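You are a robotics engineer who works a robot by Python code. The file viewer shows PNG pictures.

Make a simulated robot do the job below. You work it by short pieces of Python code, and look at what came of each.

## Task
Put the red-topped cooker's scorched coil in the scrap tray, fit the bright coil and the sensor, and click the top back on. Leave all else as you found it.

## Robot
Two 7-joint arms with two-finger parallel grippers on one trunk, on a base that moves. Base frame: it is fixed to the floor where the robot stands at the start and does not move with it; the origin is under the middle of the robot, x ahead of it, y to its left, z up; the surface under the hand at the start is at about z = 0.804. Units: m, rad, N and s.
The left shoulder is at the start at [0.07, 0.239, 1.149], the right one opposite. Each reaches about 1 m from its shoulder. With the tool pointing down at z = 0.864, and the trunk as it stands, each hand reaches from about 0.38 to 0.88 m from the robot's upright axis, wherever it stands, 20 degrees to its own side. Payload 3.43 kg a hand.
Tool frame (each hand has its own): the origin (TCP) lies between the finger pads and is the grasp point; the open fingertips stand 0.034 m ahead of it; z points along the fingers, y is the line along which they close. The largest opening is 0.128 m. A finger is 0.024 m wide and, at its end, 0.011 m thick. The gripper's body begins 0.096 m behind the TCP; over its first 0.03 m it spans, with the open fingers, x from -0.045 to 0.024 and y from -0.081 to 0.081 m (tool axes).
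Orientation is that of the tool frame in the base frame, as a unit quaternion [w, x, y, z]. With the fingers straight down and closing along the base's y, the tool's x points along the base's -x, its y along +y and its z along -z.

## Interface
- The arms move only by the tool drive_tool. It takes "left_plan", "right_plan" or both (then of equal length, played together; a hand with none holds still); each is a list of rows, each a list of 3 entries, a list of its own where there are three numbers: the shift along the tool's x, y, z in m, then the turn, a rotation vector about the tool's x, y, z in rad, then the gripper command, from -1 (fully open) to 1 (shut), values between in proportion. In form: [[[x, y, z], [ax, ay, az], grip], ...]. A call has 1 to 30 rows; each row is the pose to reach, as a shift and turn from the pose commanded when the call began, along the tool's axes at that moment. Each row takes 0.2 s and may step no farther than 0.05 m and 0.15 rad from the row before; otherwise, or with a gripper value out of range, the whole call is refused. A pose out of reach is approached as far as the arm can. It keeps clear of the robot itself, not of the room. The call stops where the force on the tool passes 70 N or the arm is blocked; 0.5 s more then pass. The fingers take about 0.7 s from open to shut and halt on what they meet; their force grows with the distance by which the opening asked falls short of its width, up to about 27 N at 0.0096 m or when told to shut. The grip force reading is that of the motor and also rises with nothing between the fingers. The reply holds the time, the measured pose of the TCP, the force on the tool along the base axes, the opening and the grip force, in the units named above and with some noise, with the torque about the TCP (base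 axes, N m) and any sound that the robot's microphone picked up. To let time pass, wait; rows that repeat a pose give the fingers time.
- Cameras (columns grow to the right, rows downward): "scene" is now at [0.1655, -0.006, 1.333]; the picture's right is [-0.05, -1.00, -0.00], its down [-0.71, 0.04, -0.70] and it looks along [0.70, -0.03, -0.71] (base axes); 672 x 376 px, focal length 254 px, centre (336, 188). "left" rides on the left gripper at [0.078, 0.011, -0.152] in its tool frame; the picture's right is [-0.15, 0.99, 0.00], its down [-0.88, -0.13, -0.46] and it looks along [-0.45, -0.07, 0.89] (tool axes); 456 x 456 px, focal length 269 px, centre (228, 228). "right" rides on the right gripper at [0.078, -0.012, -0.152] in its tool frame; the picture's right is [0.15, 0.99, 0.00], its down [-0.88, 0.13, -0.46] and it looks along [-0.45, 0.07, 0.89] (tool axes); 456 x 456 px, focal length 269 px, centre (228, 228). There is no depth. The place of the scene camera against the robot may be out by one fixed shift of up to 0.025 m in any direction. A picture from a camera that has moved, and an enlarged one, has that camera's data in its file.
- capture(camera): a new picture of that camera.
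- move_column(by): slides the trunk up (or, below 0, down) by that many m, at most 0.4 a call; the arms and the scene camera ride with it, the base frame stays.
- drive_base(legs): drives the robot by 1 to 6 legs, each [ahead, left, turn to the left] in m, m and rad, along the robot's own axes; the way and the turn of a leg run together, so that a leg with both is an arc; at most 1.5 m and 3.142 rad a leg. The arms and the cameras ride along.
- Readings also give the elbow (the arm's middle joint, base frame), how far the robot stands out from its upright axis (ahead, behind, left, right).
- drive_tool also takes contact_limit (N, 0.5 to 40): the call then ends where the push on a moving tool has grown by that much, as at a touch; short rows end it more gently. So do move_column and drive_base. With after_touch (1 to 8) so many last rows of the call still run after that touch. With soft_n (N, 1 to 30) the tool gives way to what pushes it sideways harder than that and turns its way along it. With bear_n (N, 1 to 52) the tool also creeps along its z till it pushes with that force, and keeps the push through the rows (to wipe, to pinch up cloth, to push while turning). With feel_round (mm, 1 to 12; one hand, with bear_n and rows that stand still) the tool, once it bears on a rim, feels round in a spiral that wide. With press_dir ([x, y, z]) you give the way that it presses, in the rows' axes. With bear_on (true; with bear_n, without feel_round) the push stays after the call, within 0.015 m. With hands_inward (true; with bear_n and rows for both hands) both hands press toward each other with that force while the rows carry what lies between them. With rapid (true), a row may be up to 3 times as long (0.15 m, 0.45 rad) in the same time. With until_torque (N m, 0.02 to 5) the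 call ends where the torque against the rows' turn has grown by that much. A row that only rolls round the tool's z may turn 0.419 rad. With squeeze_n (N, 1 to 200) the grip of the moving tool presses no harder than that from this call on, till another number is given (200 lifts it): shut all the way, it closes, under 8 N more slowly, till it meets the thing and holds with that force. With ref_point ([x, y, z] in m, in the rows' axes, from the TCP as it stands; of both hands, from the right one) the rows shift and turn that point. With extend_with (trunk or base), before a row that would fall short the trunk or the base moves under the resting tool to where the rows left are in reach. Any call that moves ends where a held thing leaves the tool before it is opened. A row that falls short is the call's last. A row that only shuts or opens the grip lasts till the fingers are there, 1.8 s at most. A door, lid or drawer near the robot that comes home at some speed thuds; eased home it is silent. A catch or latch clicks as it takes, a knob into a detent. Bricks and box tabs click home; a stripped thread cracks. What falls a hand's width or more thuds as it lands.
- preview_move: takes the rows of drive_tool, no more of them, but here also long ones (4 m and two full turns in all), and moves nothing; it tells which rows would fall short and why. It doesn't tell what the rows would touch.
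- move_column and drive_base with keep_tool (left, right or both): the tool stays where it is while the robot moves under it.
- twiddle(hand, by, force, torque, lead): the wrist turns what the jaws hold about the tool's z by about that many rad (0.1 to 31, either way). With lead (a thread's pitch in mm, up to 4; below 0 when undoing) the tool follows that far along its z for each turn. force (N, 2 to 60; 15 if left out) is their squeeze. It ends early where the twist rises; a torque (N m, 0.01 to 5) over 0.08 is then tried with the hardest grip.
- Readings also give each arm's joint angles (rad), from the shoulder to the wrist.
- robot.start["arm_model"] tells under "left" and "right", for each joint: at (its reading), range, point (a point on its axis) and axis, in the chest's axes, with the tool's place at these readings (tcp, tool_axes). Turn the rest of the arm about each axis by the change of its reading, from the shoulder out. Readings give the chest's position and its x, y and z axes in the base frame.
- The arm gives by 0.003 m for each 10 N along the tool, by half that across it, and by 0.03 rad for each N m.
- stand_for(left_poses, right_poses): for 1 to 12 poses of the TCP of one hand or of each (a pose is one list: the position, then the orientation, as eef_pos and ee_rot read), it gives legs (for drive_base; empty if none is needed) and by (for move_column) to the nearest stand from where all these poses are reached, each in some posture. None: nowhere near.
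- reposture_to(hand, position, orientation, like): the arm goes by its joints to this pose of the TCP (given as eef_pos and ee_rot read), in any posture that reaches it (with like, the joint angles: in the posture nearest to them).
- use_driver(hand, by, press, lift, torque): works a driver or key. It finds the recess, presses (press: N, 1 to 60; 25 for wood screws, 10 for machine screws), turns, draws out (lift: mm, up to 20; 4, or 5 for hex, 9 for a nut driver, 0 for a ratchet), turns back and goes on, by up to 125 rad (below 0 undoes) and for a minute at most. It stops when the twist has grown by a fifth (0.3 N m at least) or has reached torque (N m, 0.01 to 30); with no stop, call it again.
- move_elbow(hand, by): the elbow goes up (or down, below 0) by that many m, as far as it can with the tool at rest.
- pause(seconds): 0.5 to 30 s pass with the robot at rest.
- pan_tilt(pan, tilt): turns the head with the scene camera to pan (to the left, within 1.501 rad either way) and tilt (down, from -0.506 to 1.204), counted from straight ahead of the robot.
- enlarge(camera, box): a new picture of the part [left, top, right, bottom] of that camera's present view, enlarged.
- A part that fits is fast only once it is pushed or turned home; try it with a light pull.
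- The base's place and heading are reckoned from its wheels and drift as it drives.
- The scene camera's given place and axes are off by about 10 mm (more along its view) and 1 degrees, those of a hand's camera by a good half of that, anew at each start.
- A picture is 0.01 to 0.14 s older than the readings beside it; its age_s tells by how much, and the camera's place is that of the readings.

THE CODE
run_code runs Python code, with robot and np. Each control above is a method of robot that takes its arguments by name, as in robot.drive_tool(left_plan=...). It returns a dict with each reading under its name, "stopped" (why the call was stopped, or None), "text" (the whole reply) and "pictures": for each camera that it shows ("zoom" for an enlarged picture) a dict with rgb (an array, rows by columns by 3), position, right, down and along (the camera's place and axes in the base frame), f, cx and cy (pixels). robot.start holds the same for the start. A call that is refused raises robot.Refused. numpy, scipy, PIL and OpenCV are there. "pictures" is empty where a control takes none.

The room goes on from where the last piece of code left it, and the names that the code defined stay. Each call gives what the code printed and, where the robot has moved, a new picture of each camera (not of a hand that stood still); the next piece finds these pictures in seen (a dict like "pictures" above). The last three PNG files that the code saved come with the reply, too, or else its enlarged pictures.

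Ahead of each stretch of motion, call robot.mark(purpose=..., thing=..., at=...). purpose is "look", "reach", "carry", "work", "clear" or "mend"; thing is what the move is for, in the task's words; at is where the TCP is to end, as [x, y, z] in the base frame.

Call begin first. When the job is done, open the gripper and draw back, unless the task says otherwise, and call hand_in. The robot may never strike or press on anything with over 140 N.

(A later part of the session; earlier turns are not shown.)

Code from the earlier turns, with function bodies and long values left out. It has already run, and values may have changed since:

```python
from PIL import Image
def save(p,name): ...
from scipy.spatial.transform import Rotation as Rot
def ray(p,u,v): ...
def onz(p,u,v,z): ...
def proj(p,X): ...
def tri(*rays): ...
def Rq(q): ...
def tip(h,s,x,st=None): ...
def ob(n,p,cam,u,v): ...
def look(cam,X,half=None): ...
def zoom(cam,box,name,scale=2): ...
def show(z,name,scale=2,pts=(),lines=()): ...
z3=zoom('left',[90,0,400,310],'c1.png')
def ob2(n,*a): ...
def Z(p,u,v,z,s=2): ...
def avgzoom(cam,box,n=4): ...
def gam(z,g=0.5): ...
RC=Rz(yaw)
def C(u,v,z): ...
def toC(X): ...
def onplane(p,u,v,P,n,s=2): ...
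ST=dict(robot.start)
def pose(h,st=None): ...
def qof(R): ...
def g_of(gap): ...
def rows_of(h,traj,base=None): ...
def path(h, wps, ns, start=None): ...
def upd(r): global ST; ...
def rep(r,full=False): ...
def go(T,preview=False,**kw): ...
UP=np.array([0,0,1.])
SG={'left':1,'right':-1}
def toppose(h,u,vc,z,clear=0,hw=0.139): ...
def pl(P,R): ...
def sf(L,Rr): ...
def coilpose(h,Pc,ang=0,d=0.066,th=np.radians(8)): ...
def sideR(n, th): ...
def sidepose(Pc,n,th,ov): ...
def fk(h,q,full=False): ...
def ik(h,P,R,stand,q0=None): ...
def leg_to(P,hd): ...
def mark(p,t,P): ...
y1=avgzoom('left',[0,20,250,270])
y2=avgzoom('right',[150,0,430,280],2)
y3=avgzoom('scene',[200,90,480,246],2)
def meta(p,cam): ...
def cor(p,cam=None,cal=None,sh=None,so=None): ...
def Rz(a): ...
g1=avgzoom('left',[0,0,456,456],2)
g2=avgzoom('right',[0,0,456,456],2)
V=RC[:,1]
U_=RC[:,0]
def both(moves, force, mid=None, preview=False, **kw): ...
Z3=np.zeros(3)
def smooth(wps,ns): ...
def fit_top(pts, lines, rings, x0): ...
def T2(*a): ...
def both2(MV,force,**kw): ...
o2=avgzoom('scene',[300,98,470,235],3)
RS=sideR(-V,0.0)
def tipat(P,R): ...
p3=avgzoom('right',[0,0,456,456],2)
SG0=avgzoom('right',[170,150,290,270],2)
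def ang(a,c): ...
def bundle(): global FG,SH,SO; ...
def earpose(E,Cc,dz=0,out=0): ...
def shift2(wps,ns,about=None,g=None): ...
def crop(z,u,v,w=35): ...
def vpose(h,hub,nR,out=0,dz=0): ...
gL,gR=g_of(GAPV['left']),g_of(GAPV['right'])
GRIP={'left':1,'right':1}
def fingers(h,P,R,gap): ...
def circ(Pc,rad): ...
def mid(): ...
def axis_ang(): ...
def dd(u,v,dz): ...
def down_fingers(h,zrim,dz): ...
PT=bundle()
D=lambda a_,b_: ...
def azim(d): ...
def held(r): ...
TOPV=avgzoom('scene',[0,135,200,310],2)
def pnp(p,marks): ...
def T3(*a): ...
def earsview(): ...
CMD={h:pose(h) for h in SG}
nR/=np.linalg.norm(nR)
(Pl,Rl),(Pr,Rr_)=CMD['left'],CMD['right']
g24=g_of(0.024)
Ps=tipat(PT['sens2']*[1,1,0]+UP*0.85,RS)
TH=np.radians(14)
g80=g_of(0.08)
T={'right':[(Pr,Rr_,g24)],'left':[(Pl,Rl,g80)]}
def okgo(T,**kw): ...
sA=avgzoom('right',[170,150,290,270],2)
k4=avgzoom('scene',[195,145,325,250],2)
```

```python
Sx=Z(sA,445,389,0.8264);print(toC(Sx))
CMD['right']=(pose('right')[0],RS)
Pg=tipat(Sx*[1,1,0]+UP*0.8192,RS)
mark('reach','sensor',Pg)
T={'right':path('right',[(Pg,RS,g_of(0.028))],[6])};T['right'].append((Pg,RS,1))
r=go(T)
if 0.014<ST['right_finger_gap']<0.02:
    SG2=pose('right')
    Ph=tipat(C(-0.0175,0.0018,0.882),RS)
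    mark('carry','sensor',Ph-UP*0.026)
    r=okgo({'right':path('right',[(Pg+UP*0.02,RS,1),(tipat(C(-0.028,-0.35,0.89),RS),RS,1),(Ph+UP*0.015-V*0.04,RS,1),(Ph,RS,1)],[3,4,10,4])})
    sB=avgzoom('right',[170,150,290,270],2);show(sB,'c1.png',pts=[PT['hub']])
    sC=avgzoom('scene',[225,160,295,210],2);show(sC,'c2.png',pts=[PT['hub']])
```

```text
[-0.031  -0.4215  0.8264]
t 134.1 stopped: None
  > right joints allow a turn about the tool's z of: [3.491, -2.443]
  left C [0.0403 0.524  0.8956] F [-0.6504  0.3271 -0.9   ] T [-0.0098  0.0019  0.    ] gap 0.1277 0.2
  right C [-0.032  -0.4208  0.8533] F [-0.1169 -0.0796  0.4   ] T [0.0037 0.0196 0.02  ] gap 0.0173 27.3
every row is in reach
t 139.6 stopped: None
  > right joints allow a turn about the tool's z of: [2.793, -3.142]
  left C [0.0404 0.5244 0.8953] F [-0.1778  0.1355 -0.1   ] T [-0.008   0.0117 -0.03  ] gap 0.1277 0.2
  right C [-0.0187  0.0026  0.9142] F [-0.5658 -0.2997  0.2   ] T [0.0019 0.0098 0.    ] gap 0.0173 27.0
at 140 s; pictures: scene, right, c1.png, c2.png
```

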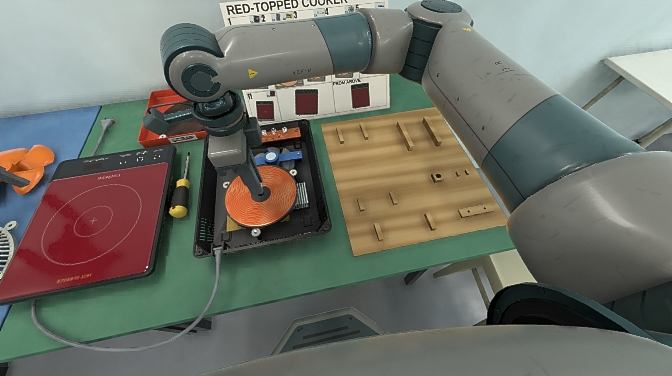

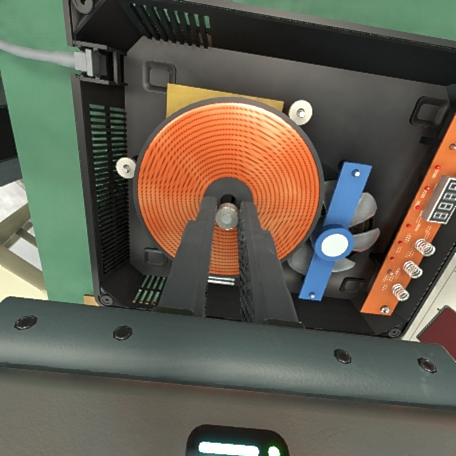

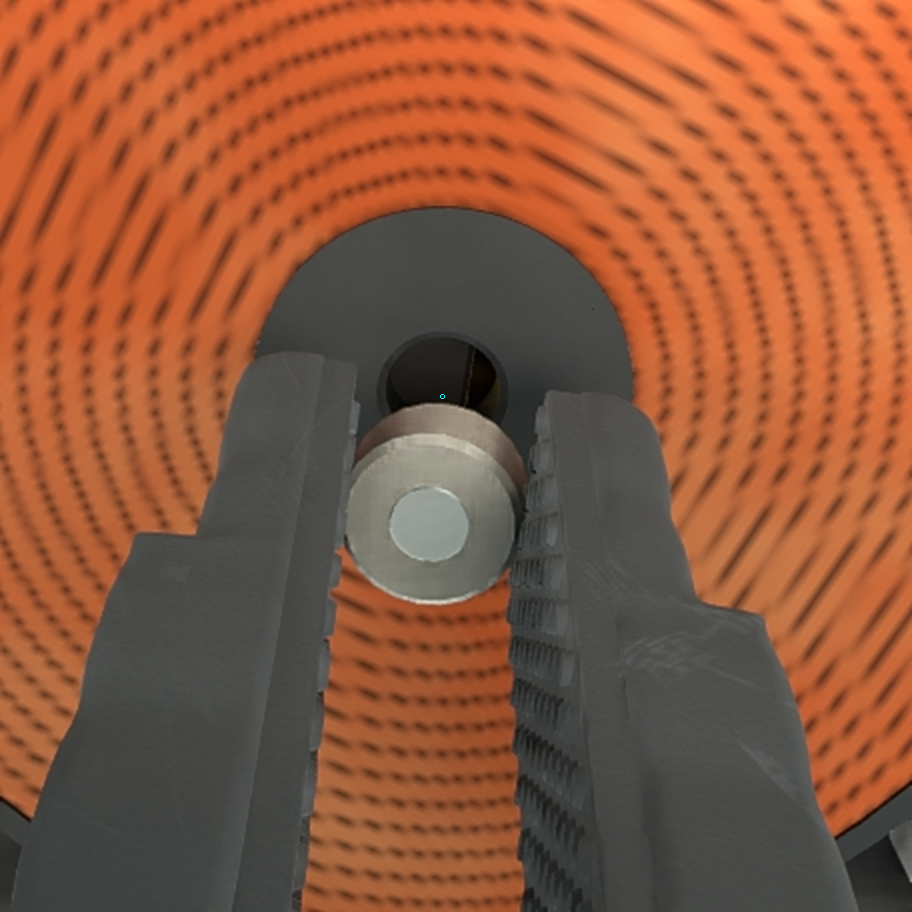

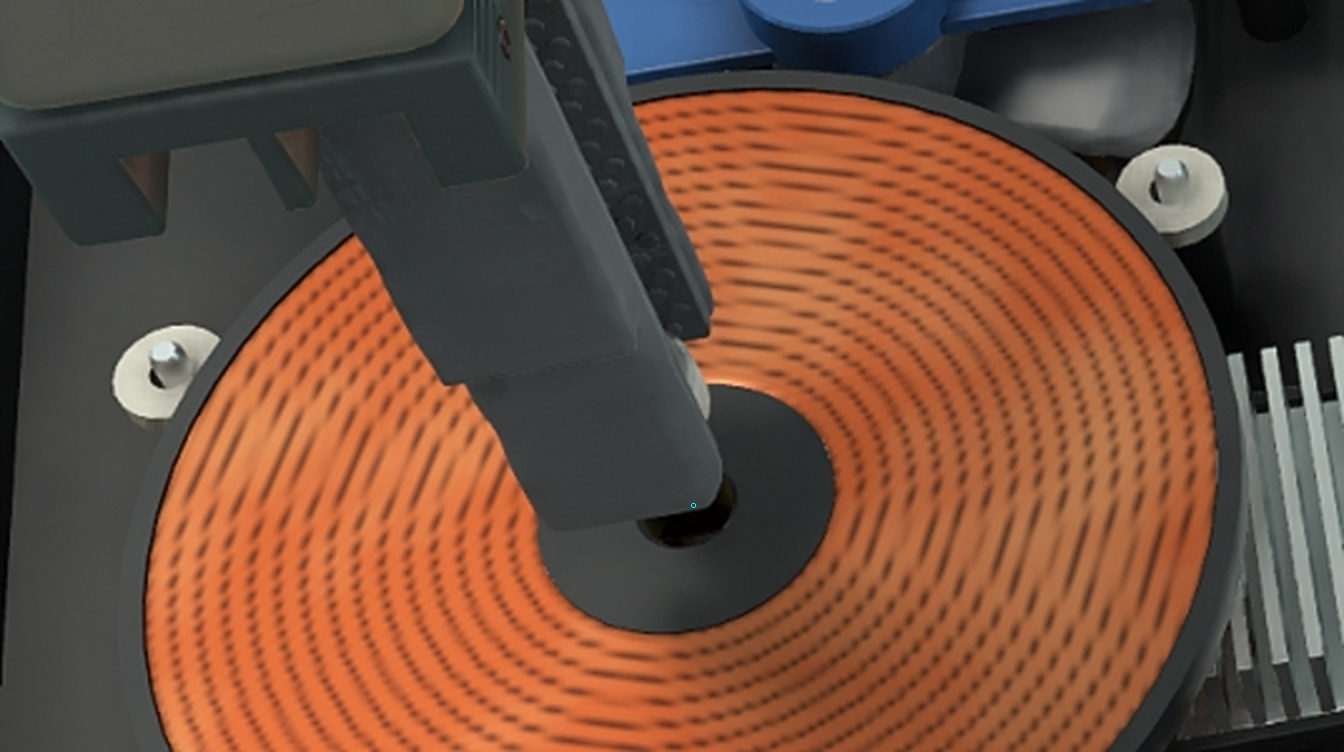

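```python
sD=avgzoom('right',[0,0,456,456],2)
Hh=Z(sB,443,390,0.854);print(toC(Hh))
dxy=(Hh-pose('right')[0])*[1,1,0]
Pn=CMD['right'][0]+dxy;Pn[2]=CMD['right'][0][2]-(pose('right')[0][2]-0.8877)-0.0025
mark('work','sensor',Pn)
r=go({'right':path('right',[(Pn+UP*0.015,RS,1),(Pn,RS,1)],[4,8])},contact_limit=10)
sB2=avgzoom('right',[170,150,290,270],2)
Image.fromarray(np.hstack([SG0['rgb'],sB2['rgb']])).save('c1.png')
sC=avgzoom('scene',[225,160,295,210],2);show(sC,'c2.png',pts=[PT['hub']])
```

```text
[-0.0176  0.002   0.854 ]
t 141.9 stopped: stopped in row 9 (right hand): the force on the tool changed by as much as was asked; the commanded pose now lies on the row's line, as far along as the tool got
  > right joints allow a turn about the tool's z of: [2.793, -3.142]
  > stopped in row 9 (right hand): the force on the tool changed by as much as was asked; the commanded pose now lies on the row's line, as far along as the tool got
  left C [0.0398 0.5223 0.896 ] F [-0.735   0.9538  0.5   ] T [-0.0257  0.0252 -0.01  ] gap 0.1277 0.1
  right C [-0.0153  0.0028  0.8973] F [-0.8742 -0.8519  0.6   ] T [-0.0215 -0.0061  0.03  ] gap 0.0173 26.6
at 142 s; pictures: scene, right, c1.png, c2.png
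```

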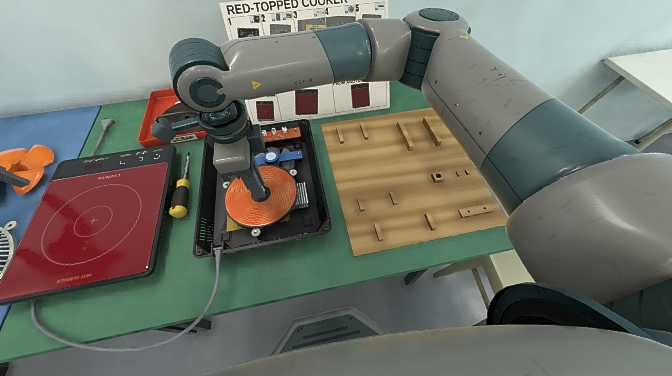

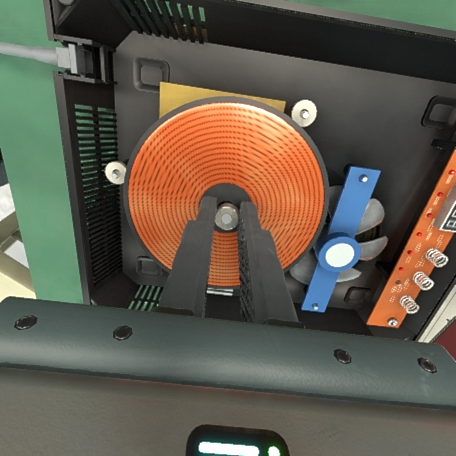

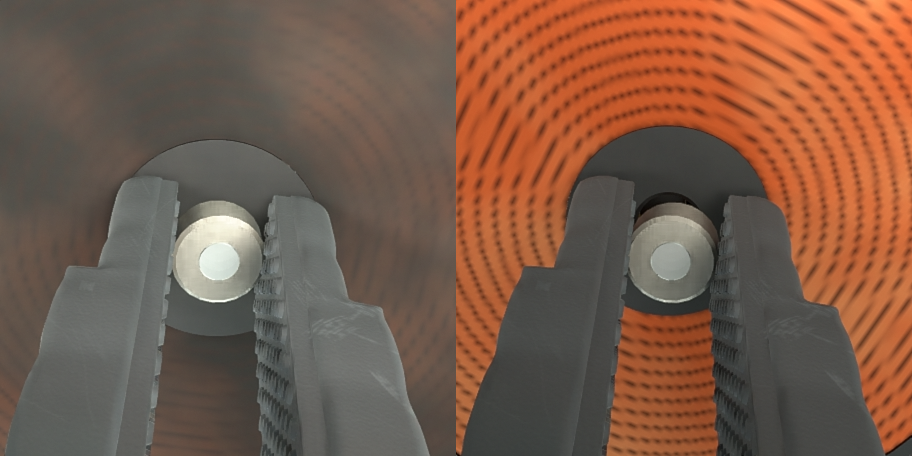

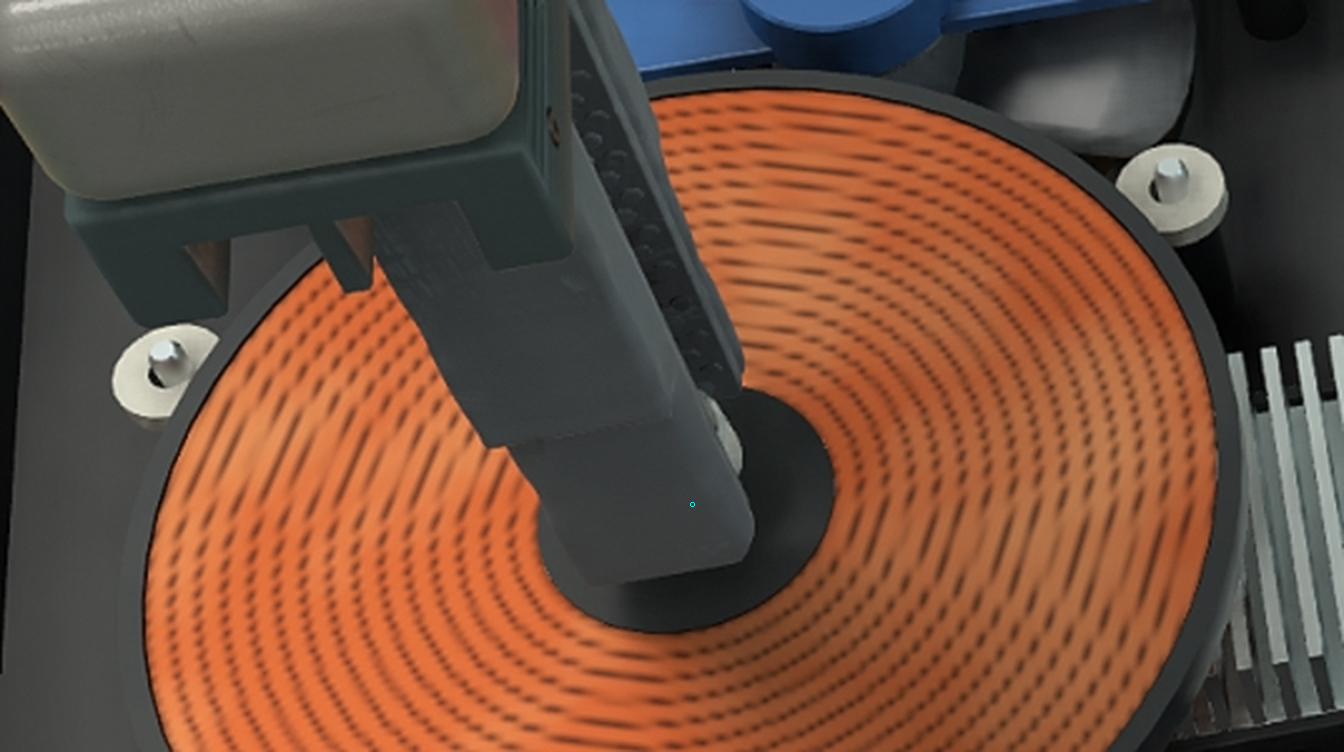

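```python
Hh=Z(sB2,2*210,2*220,0.854);d_=(Hh-pose('right')[0])*[1,1,0]-U_*0.0005;print(toC(Hh),RC.T@d_)
mark('work','sensor',pose('right')[0]+d_-UP*0.0096)
r=go({'right':[(CMD['right'][0]+d_+UP*0.0005,RS,1)]})
r=go({'right':[(*CMD['right'],1)]*3},bear_n=10,feel_round=3)
sB2=avgzoom('right',[170,150,290,270],2)
Image.fromarray(np.hstack([SG0['rgb'],sB2['rgb']])).save('c1.png')
```

```text
[-0.0177  0.0026  0.854 ] [-0.0028 -0.0002  0.    ]
t 142.5 stopped: None
  > right joints allow a turn about the tool's z of: [2.793, -3.142]
  left C [0.0395 0.5223 0.8965] F [0.3507 0.2388 0.1   ] T [ 0.0098 -0.0019 -0.01  ] gap 0.1277 0.1
  right C [-0.0208  0.002   0.8973] F [ 0.0609 -0.2151 -0.5   ] T [ 0.0024 -0.0412 -0.02  ] gap 0.0173 26.5
t 145.0 stopped: stopped in row 3 (right hand): it sank and bears again, or is held from two sides; the commanded pose is now the measured one
  > right joints allow a turn about the tool's z of: [2.793, -3.142]
  > the right tool went since the first touch: [0.0001, -0.0004, -0.0069]
  > stopped in row 3 (right hand): it sank and bears again, or is held from two sides; the commanded pose is now the measured one
  left C [0.0397 0.5224 0.8962] F [-0.2761  0.1542 -0.6   ] T [ 0.008  -0.0117  0.    ] gap 0.1277 0.2
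  right C [-0.0187  0.0019  0.8897] F [ 0.73  -0.444 -0.1  ] T [-0.0332 -0.0141 -0.01  ] gap 0.0172 26.8
at 145 s; pictures: scene, right, c1.png
```

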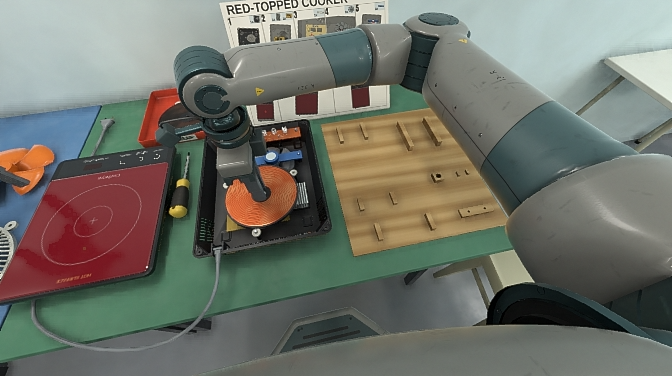

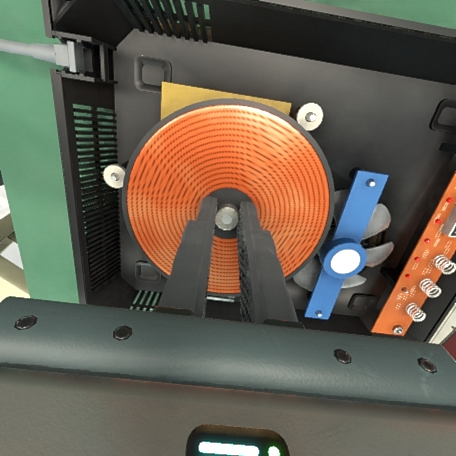

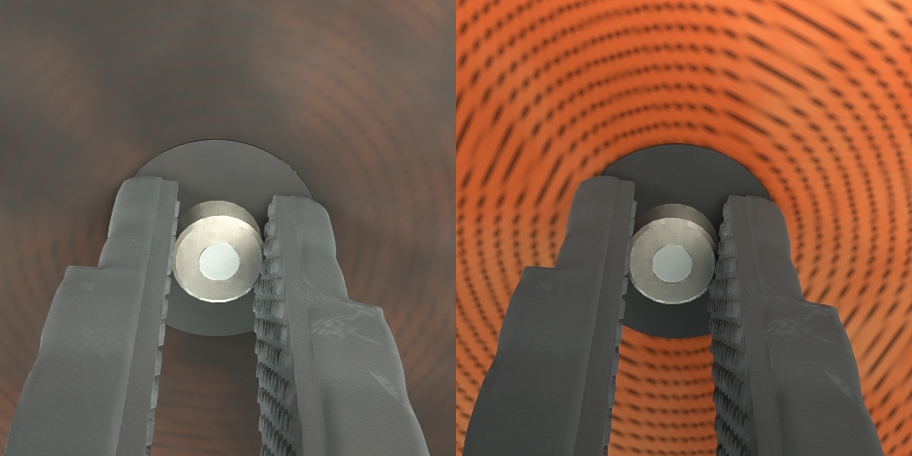

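```python
P0,R0=CMD['right']
mark('clear','sensor',P0+UP*0.04)
T={'right':[(P0,R0,g_of(0.03))]};GRIP['right']=g_of(0.03)
T['right']+=path('right',[(P0+UP*0.02,R0,g_of(0.07)),(P0+UP*0.04+V*0.02+U_*0.01,RS,-1)],[3,3])
r=go(T)
sE=avgzoom('right',[130,130,290,290],2);show(sE,'c1.png',pts=[PT['sens']])
sF=avgzoom('scene',[225,165,295,215],2);show(sF,'c2.png',pts=[PT['sens']])
sG=avgzoom('right',[0,0,456,456],3);show(gam(sG,0.6),'c3.png',pts=[PT[k] for k in ('bossNL','bossNR','bossFR','motor','scrL','scrR','pcb1')])
```

```text
t 147.1 stopped: None
  > right joints allow a turn about the tool's z of: [2.793, -3.142]
  left C [0.0394 0.5225 0.8959] F [ 0.0373  0.1965 -0.1   ] T [ 0.0136  0.0178 -0.01  ] gap 0.1277 0.0
  right C [-0.0096  0.0219  0.9302] F [-0.2898 -0.4539  0.2   ] T [0.0215 0.0061 0.    ] gap 0.128 0.1
at 147 s; pictures: scene, right, c1.png, c2.png, c3.png
```

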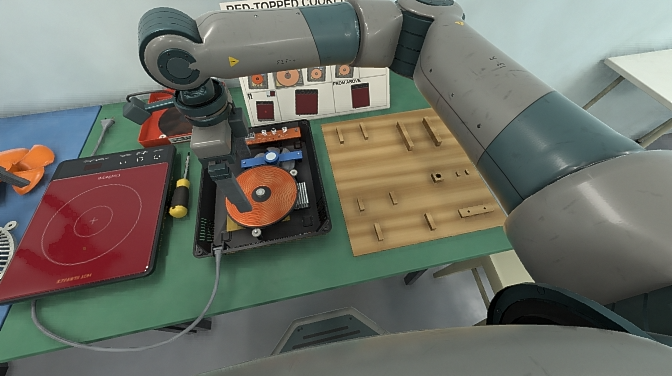

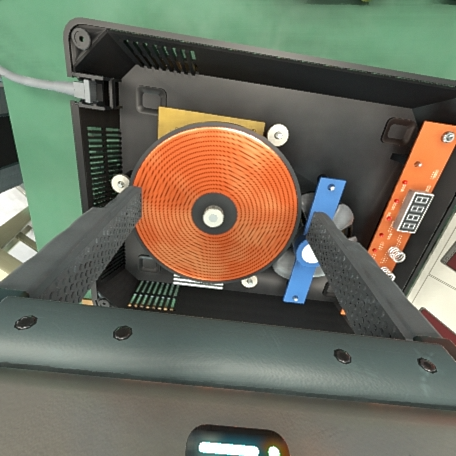

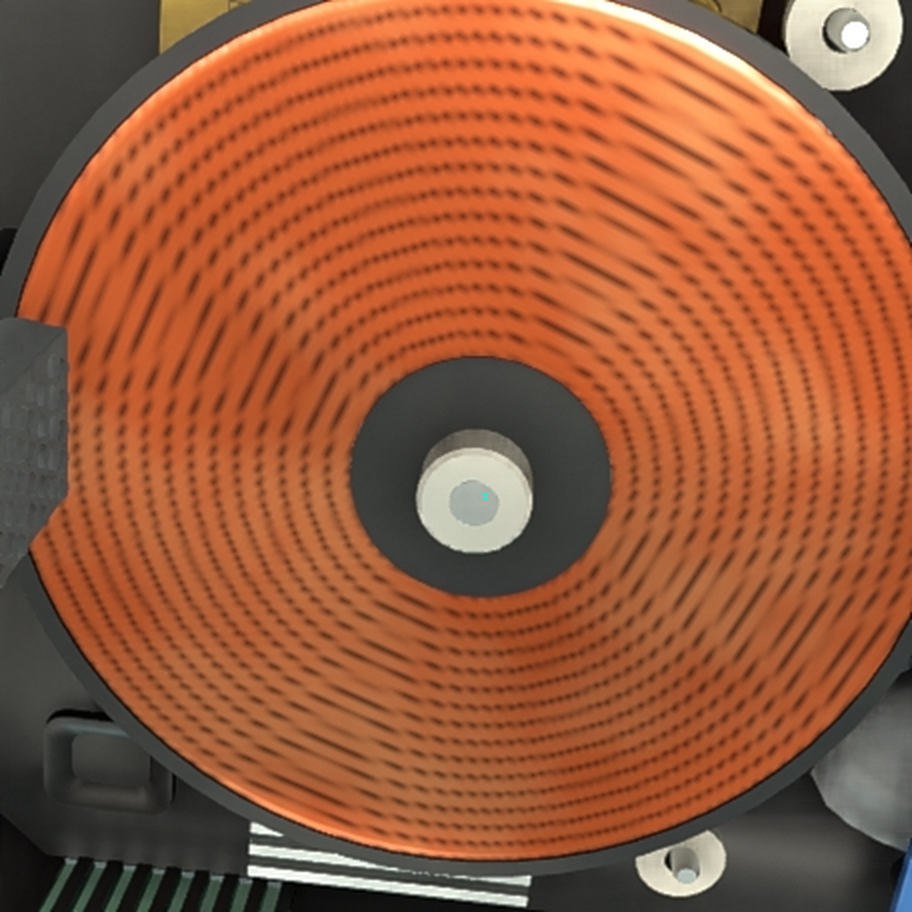

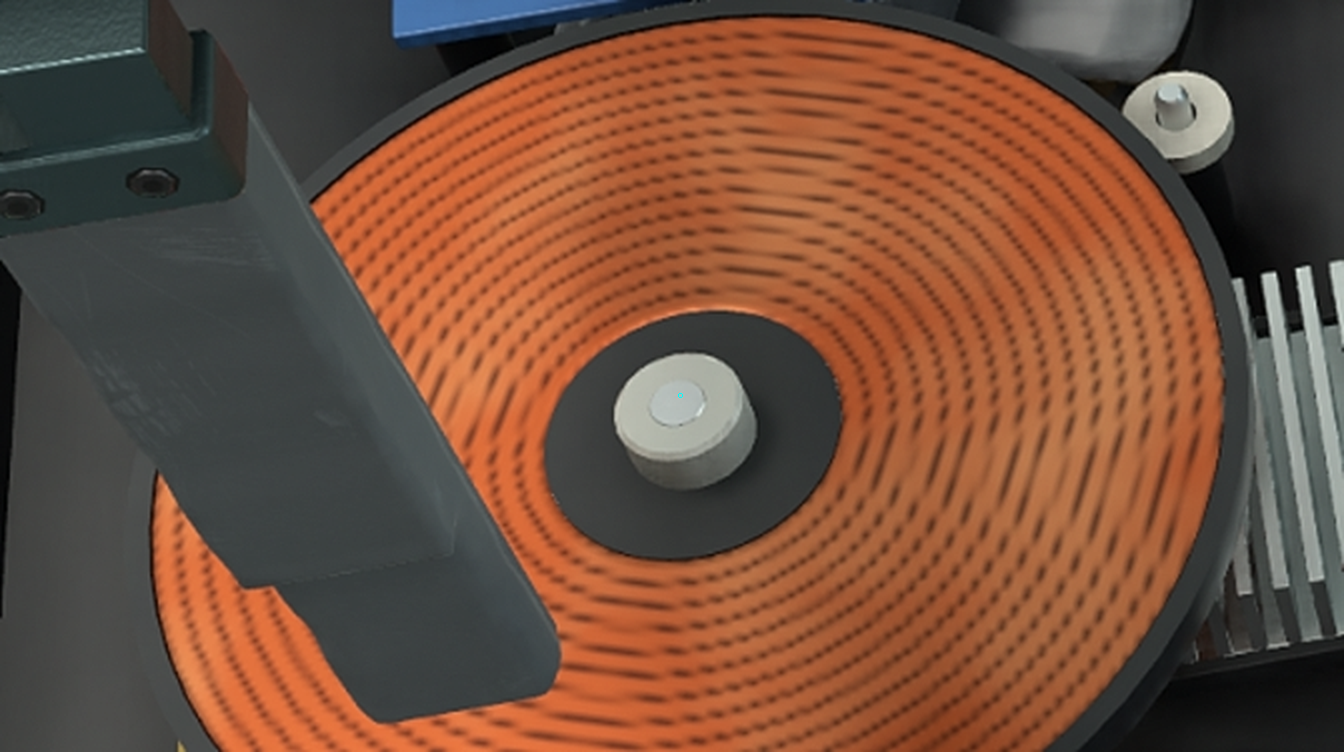

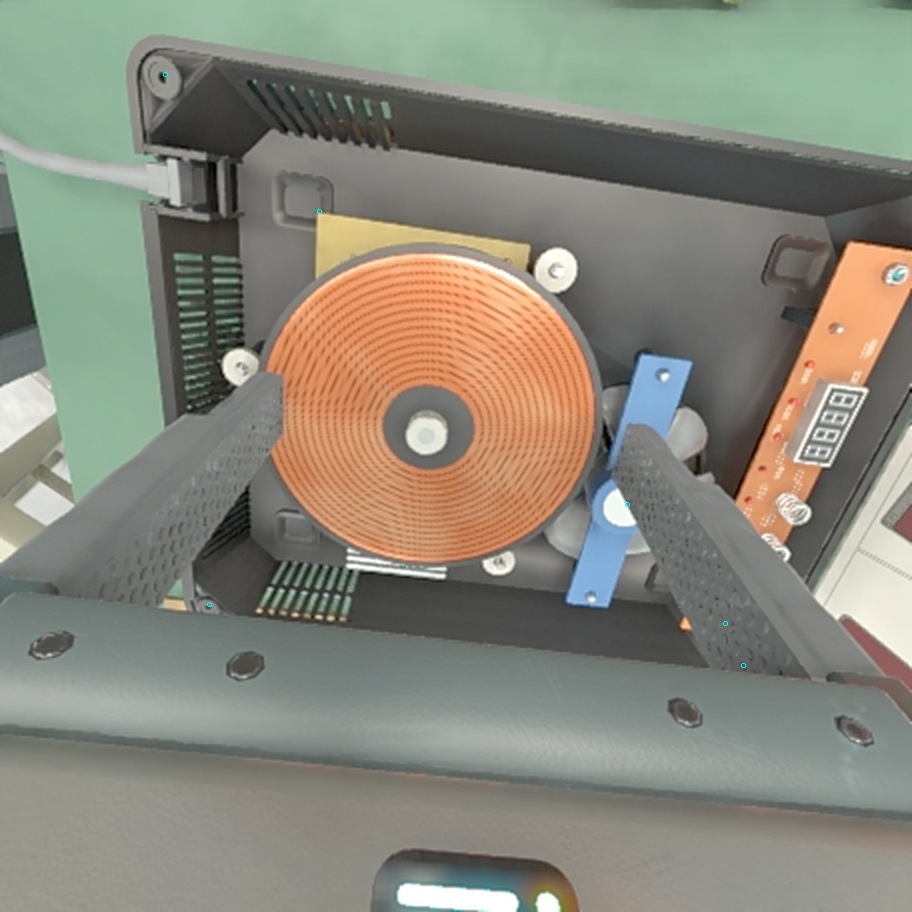

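```python
print('sensor top',T2(sE,474,502,sF,678,403),'hub',T2(sE,481,476,sF,693,435),'was',toC(PT['sens']),toC(PT['hub']))
for p in (y1,g1): p['stand']=1
print('shaft root',T2(y1,293,248,g1,355,499,k4,128,241,z3,419,565),'tip',toC(PT['sdtip']))
T5=np.radians(5.5)
Rr=sidepose(C(0.04,0.213,0.86),-V,T5,0.0)
T={'right':path('right',[(C(0.02,0.12,0.925),sideR(-V,T5/2),-1),(*Rr,-1)],[5,6])}
print(robot.preview_move(right_plan=rows_of('right',T['right']+[(Rr[0]-UP*0.04+V*0.022,Rr[1],-1)]))['text'])
mark('reach','top of the red-topped cooker',Rr[0])
r=okgo(T)
u1=avgzoom('left',[0,0,456,456],2);u2=avgzoom('right',[0,0,456,456],2)
show(u1,'c1.png');show(u2,'c2.png',pts=[PT[k] for k in ('bossNL','scrL','pcb1','pcb2','sdhole','sdtip')]);show(TOPV,'c3.png')
```

```text
sensor top (array([-0.0195,  0.0007,  0.8647]), [0.0003, 0.0003]) hub (array([-0.0188,  0.001 ,  0.855 ]), [0.0003, 0.0003]) was [-0.0175  0.0009  0.8631] [-0.0175  0.0012  0.854 ]
shaft root (array([0.0911, 0.1978, 0.8155]), [0.0027, 0.0007, 0.0025, 0.0012]) tip [0.1894 0.1986 0.8076]
every row is in reach
every row is in reach
t 149.9 stopped: None
  > right joints allow a turn about the tool's z of: [3.142, -2.967]
  left C [0.0394 0.5224 0.896 ] F [ 0.0187  0.0982 -0.2   ] T [ 0.008  -0.0117  0.01  ] gap 0.1277 0.0
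  right C [0.0399 0.1981 0.8932] F [ 0.4962 -0.6031  0.2   ] T [-0.0098  0.0019  0.    ] gap 0.128 0.1
at 150 s; pictures: scene, right, c1.png, c2.png, c3.png
```

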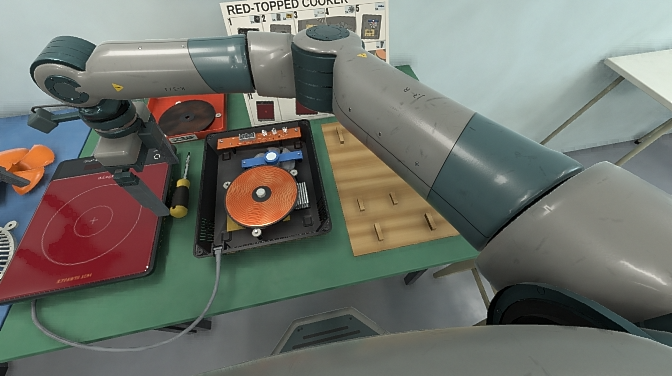

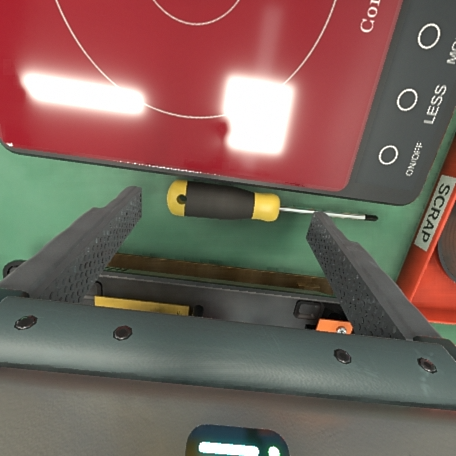

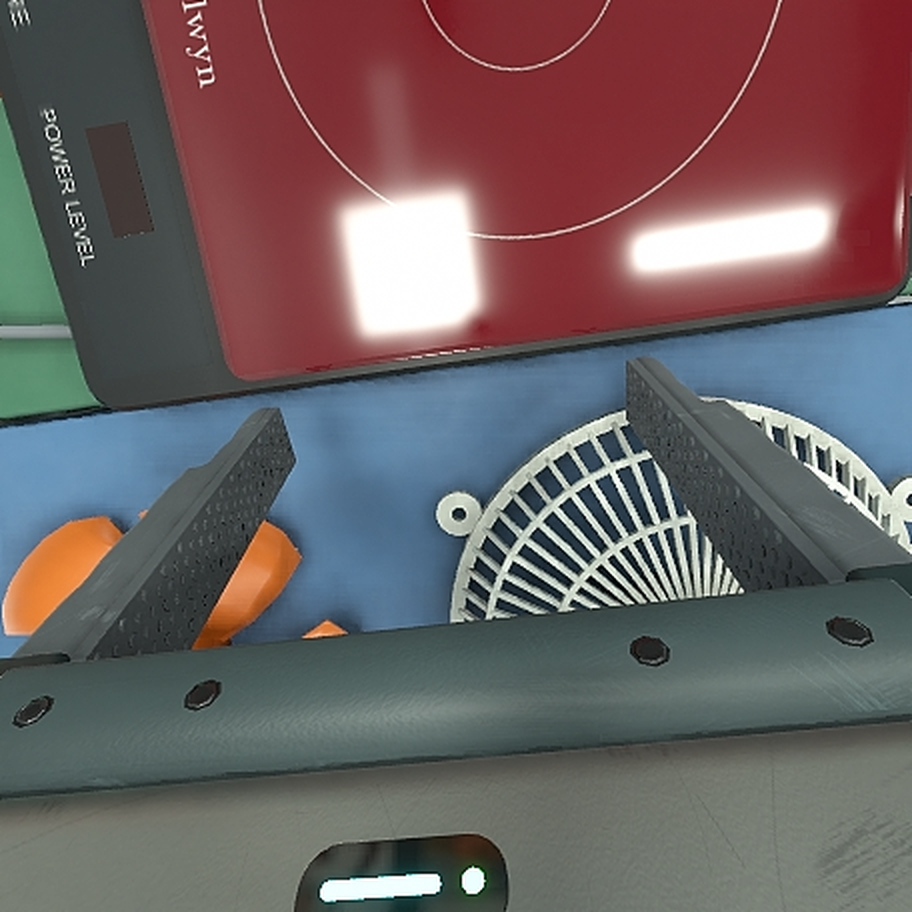

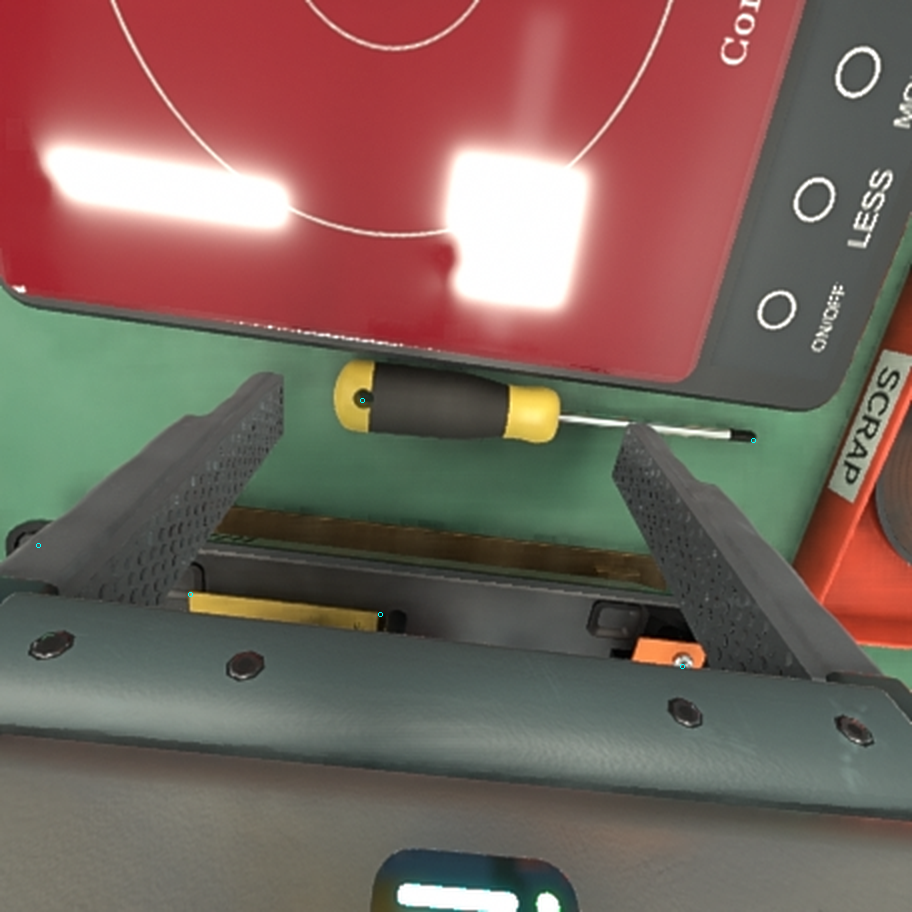

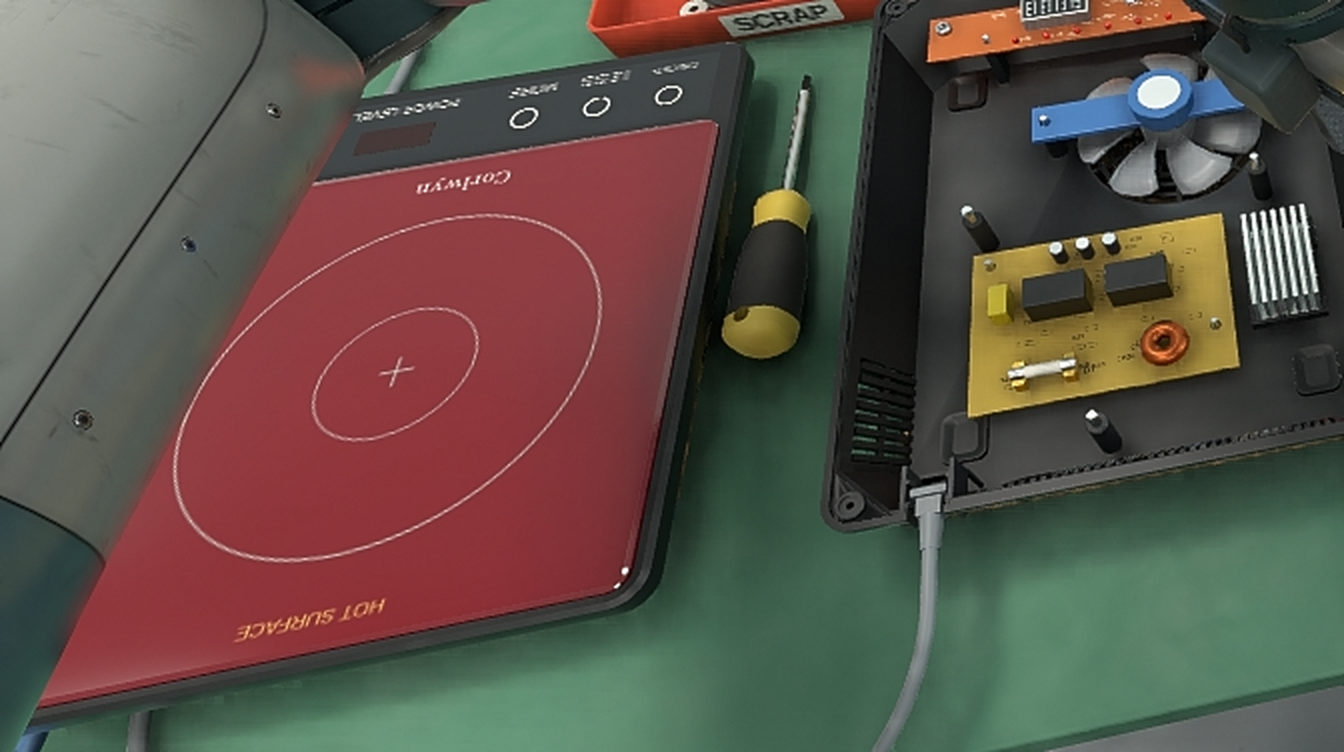

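```python
for p in (g2,y2,y3,o2,p3): p['stand']=1
X1=T2(u2,776.5,310,TOPV,669,94.5);X2=T2(u2,857.5,72,TOPV,524,117.5);X3=T2(u1,120,181,TOPV,393,138)
for X,k in ((X1,'onoff'),(X2,'more'),(X3,'disp')): print(k,X,X[0]-toC(PT[k]))
print('cross',toC(Z(TOPV,397,371.5,PT['cross'][2]-0.031))-toC(PT['cross']))
zz=0.8335
print('left edge',toC(Z(u1,140,408,zz)),toC(Z(u1,500,359,zz)),toC(Z(u1,860,310,zz)))
print('right edge',toC(Z(u2,60,312,zz)),toC(Z(u2,300,344,zz)),toC(Z(u2,780,408,zz)))
zz=0.8645
print('orig left edge',toC(Z(g1,100,413,zz)),toC(Z(g1,500,355,zz)),toC(Z(g1,900,298,zz)))
print('orig right edge',toC(Z(g2,10,329,zz)),toC(Z(g2,450,392,zz)),toC(Z(g2,820,444,zz)))
print('base rim left',[toC(Z(sG,u,v,0.856)) for u,v in [(200,40),(550,99),(900,158)]],'near',[toC(Z(sG,u,v,0.856)) for u,v in [(130,100),(160,400)]])
print('guard',toC(Z(u1,640,402,0.81)),toC(Z(u1,600,413,0.81)),toC(Z(u1,690,397,0.81)))
```

```text
onoff (array([0.1603, 0.2606, 0.8384]), [0.0002, 0.0002]) [-0.0014  0.3617 -0.029 ]
more (array([0.159 , 0.3402, 0.8394]), [0.0001, 0.0001]) [-0.0011  0.3608 -0.0295]
disp (array([0.1576, 0.4098, 0.8405]), [0.0003, 0.0003]) [-0.0023  0.36   -0.0276]
cross [-0.0002  0.3609 -0.031 ]
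left edge [0.1785 0.4987 0.8335] [0.0174 0.4985 0.8335] [-0.1286  0.4983  0.8335]
right edge [-0.122   0.219   0.8335] [-0.0267  0.2198  0.8335] [0.1791 0.2214 0.8335]
orig left edge [0.1591 0.1383 0.8645] [0.0194 0.1379 0.8645] [-0.1052  0.1379  0.8645]
orig right edge [-0.1064 -0.1417  0.8645] [ 0.0347 -0.1421  0.8645] [ 0.1651 -0.1421  0.8645]
base rim left [array([-0.1145,  0.1345,  0.856 ]), array([0.009 , 0.1351, 0.856 ]), array([0.1429, 0.1357, 0.856 ])] near [array([-0.1407,  0.1132,  0.856 ]), array([-0.1416, -0.0031,  0.856 ])]
guard [-0.0461  0.5284  0.81  ] [-0.0272  0.5312  0.81  ] [-0.069  0.529  0.81 ]
at 150 s; pictures: none, as the robot has not moved
```

```python
Vt=Rz(0.004)@V;T11=np.radians(11)
CMD={h:(pose(h)[0],CMD[h][1]) for h in SG}
for h in SG: print(h,RC.T@Rot.from_matrix(pose(h)[1]@CMD[h][1].T).as_rotvec())
CMD={h:pose(h) for h in SG}
T={'left':path('left',[(*sidepose(C(0.039,0.5035,0.832),Vt,T11,0.007),-1),(*sidepose(C(0.039,0.4995,0.8245),Vt,T11,0.007),-1)],[7,3]),
   'right':path('right',[(*sidepose(C(0.039,0.2155,0.829),-Vt,T5,0.0),-1),(*sidepose(C(0.039,0.219,0.8215),-Vt,T5,0.0),-1)],[7,3])}
mark('reach','top of the red-topped cooker',T['right'][-1][0])
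r=go(T,contact_limit=6)
for h in SG: print(h,[toC(tip(h,s,1,ST)) for s in (-1,1)],'err',RC.T@(pose(h)[0]-T[h][-1][0]))
```

```text
left [-0.0049 -0.0005  0.0023]
right [ 0.0032 -0.0036 -0.0006]
t 152.8 stopped: None
  > left joints allow a turn about the tool's z of: [1.571, -4.363]
  > right joints allow a turn about the tool's z of: [3.142, -2.967]
  left C [0.0391 0.517  0.8477] F [-0.5472 -0.2015 -0.1   ] T [ 0.0056  0.0295 -0.01  ] gap 0.1277 0.0
  right C [0.0391 0.2045 0.8534] F [ 0.2251 -0.9588 -0.4   ] T [ 0.0154  0.0276 -0.04  ] gap 0.128 0.1
left [array([0.1029, 0.4995, 0.8164]), array([-0.0248,  0.4989,  0.8167])] err [ 0.0002  0.0008 -0.0011]
right [array([-0.0249,  0.2187,  0.8206]), array([0.1031, 0.2194, 0.8207])] err [ 0.0001  0.0004 -0.0008]
at 153 s; pictures: scene, right, left
```

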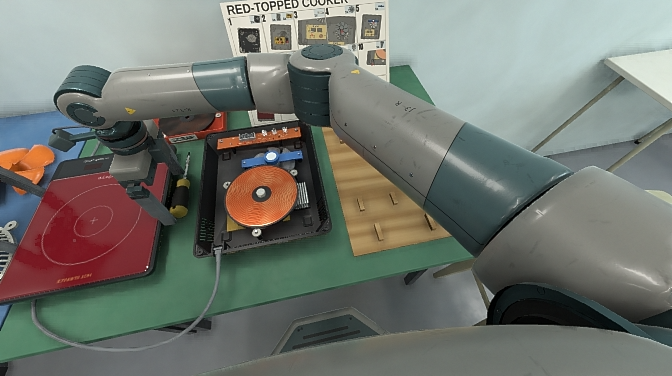

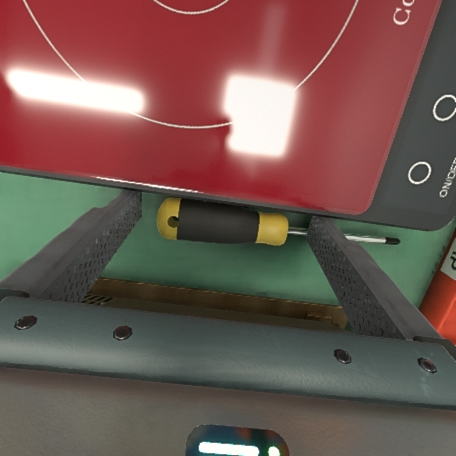

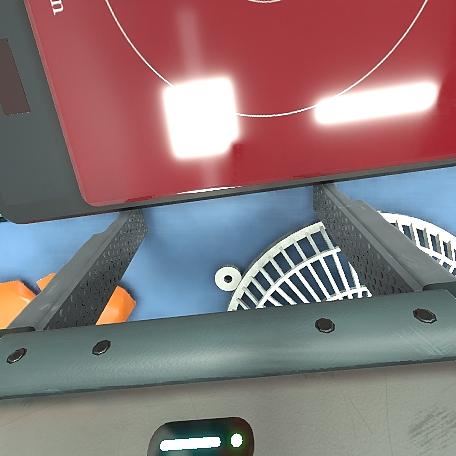

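```python
RH={h:T[h][-1][1] for h in SG}
r=both2({h:[(Z3,Z3)]*4 for h in SG},45)
TG={h:pose(h) for h in SG};m0=mid()
tgt=m0+RC@np.array([0.001,-0.3608,0.030+0.018])
dT=tgt-m0;dxy=dT*[1,1,0]
M=smooth([(UP*0.03,Z3),(UP*0.06+dxy*0.08,Z3),(UP*0.06+dxy*0.94,-UP*0.004),(dT,-UP*0.004)],[6,7,42,5])
M1=M[:30];s_,w_=M1[-1];M2=[(s-s_,w-w_) for s,w in M[30:]]
TT={h:[(pose(h)[0]+s,RH[h],GRIP[h]) for s,w in M[2::3]+[(M[-1][0]-UP*0.025,M[-1][1])]] for h in SG}
txt=robot.preview_move(**{h+'_plan':rows_of(h,TT[h]) for h in SG})['text'];print(txt)
if txt.startswith('every') and all(np.linalg.norm(ST[h+'_wrist_force'])>33 for h in SG):
    mark('carry','top of the red-topped cooker',TT['right'][-1][0])
    r=both2({h:M1 for h in SG},45)
```

```text
t 154.1 stopped: None
  > left joints allow a turn about the tool's z of: [1.571, -4.363]
  > right joints allow a turn about the tool's z of: [3.142, -2.793]
  left C [0.038  0.5162 0.849 ] F [ 1.0787 42.1383 -3.    ] T [ 1.0501  0.1162 -0.05  ] gap 0.1277 0.0
  right C [0.0415 0.208  0.8543] F [ -4.7411 -42.6644   6.4   ] T [-1.1798  0.112   0.64  ] gap 0.128 0.0
  left rot dev [0.0472 0.0041 0.014 ] tips [array([0.1021, 0.5011, 0.8168]), array([-0.0256,  0.4988,  0.8172])]
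  right rot dev [-0.053   0.0035  0.014 ] tips [array([-0.0228,  0.2197,  0.8211]), array([0.1051, 0.222 , 0.8206])]
every row is in reach
t 160.7 stopped: None
  > left joints allow a turn about the tool's z of: [1.92, -3.84]
  > right joints allow a turn about the tool's z of: [2.967, -2.967]
  left C [0.0401 0.3657 0.9088] F [-0.605  33.8061 -3.2   ] T [ 0.7972 -0.0903 -0.27  ] gap 0.1277 0.1
  right C [0.0424 0.0558 0.9097] F [  0.2543 -34.0449  -2.9   ] T [-1.0721 -0.0713  0.31  ] gap 0.128 0.0
  left rot dev [0.0429 0.0021 0.0056] tips [array([0.104 , 0.3499, 0.8768]), array([-0.0237,  0.3489,  0.877 ])]
  right rot dev [-0.0494 -0.0035  0.0066] tips [array([-0.0216,  0.0681,  0.8761]), array([0.1064, 0.0693, 0.8765])]
at 161 s; pictures: scene, right, left
```

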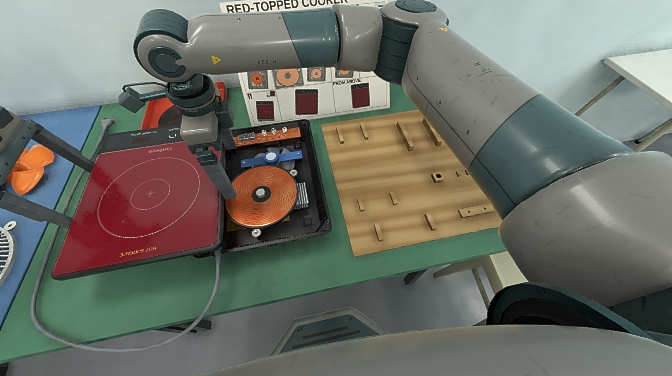

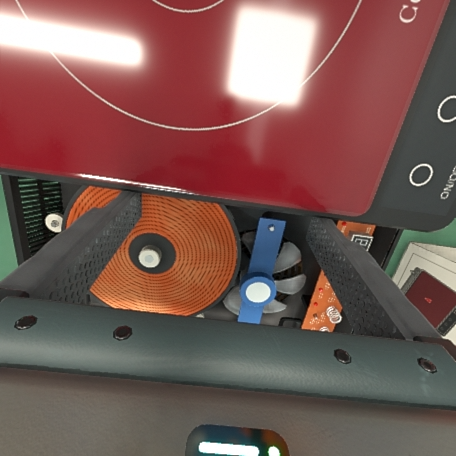

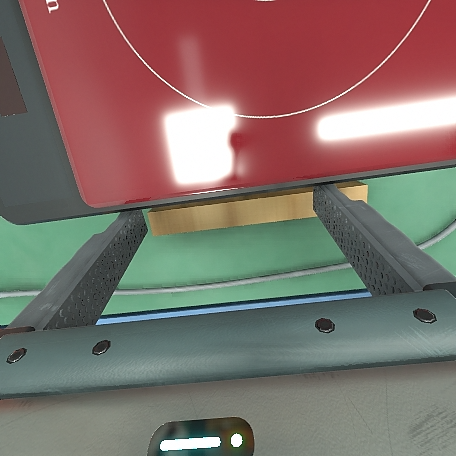

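```python
dxy=RC@np.array([-0.0007,-0.211,0]);yy=-UP*0.008
MV={h:smooth([(dxy*0.07+UP*e*0.3,yy*0.07),(dxy*0.92+UP*e,yy),(dxy+UP*(e-0.011),yy)],[3,22,5]) for h,e in (('left',0),('right',0.004))}
r=both2(MV,45)
f1=avgzoom('left',[0,0,456,456],2);f2=avgzoom('right',[0,0,456,456],2);f3=avgzoom('scene',[150,110,430,267],3)
KP=[PT[k] for k in ('b_nl','b_fl','s1','s2','sdhole','sdtip','cr1','cr2','cr3','cr4')]
show(f1,'c1.png',pts=KP);show(f2,'c2.png',pts=KP);show(gam(f3,0.7),'c3.png',pts=KP)
```

```text
t 167.2 stopped: None
  > left joints allow a turn about the tool's z of: [2.618, -3.316]
  > right joints allow a turn about the tool's z of: [3.142, -2.967]
  left C [0.0415 0.1551 0.8964] F [-0.2657 45.2436 -4.9   ] T [ 1.1541 -0.0868 -0.42  ] gap 0.1277 0.2
  right C [ 0.0394 -0.1538  0.9037] F [  0.3452 -45.3605  -3.8   ] T [-1.3799 -0.0841  0.22  ] gap 0.128 0.2
  left rot dev [ 0.0541 -0.0004  0.0009] tips [array([0.1052, 0.1388, 0.8643]), array([-0.0225,  0.1394,  0.8643])]
  right rot dev [-0.0619 -0.      0.0019] tips [array([-0.0246, -0.1411,  0.8701]), array([ 0.1034, -0.1415,  0.8701])]
at 167 s; pictures: scene, right, left, c1.png, c2.png, c3.png
```

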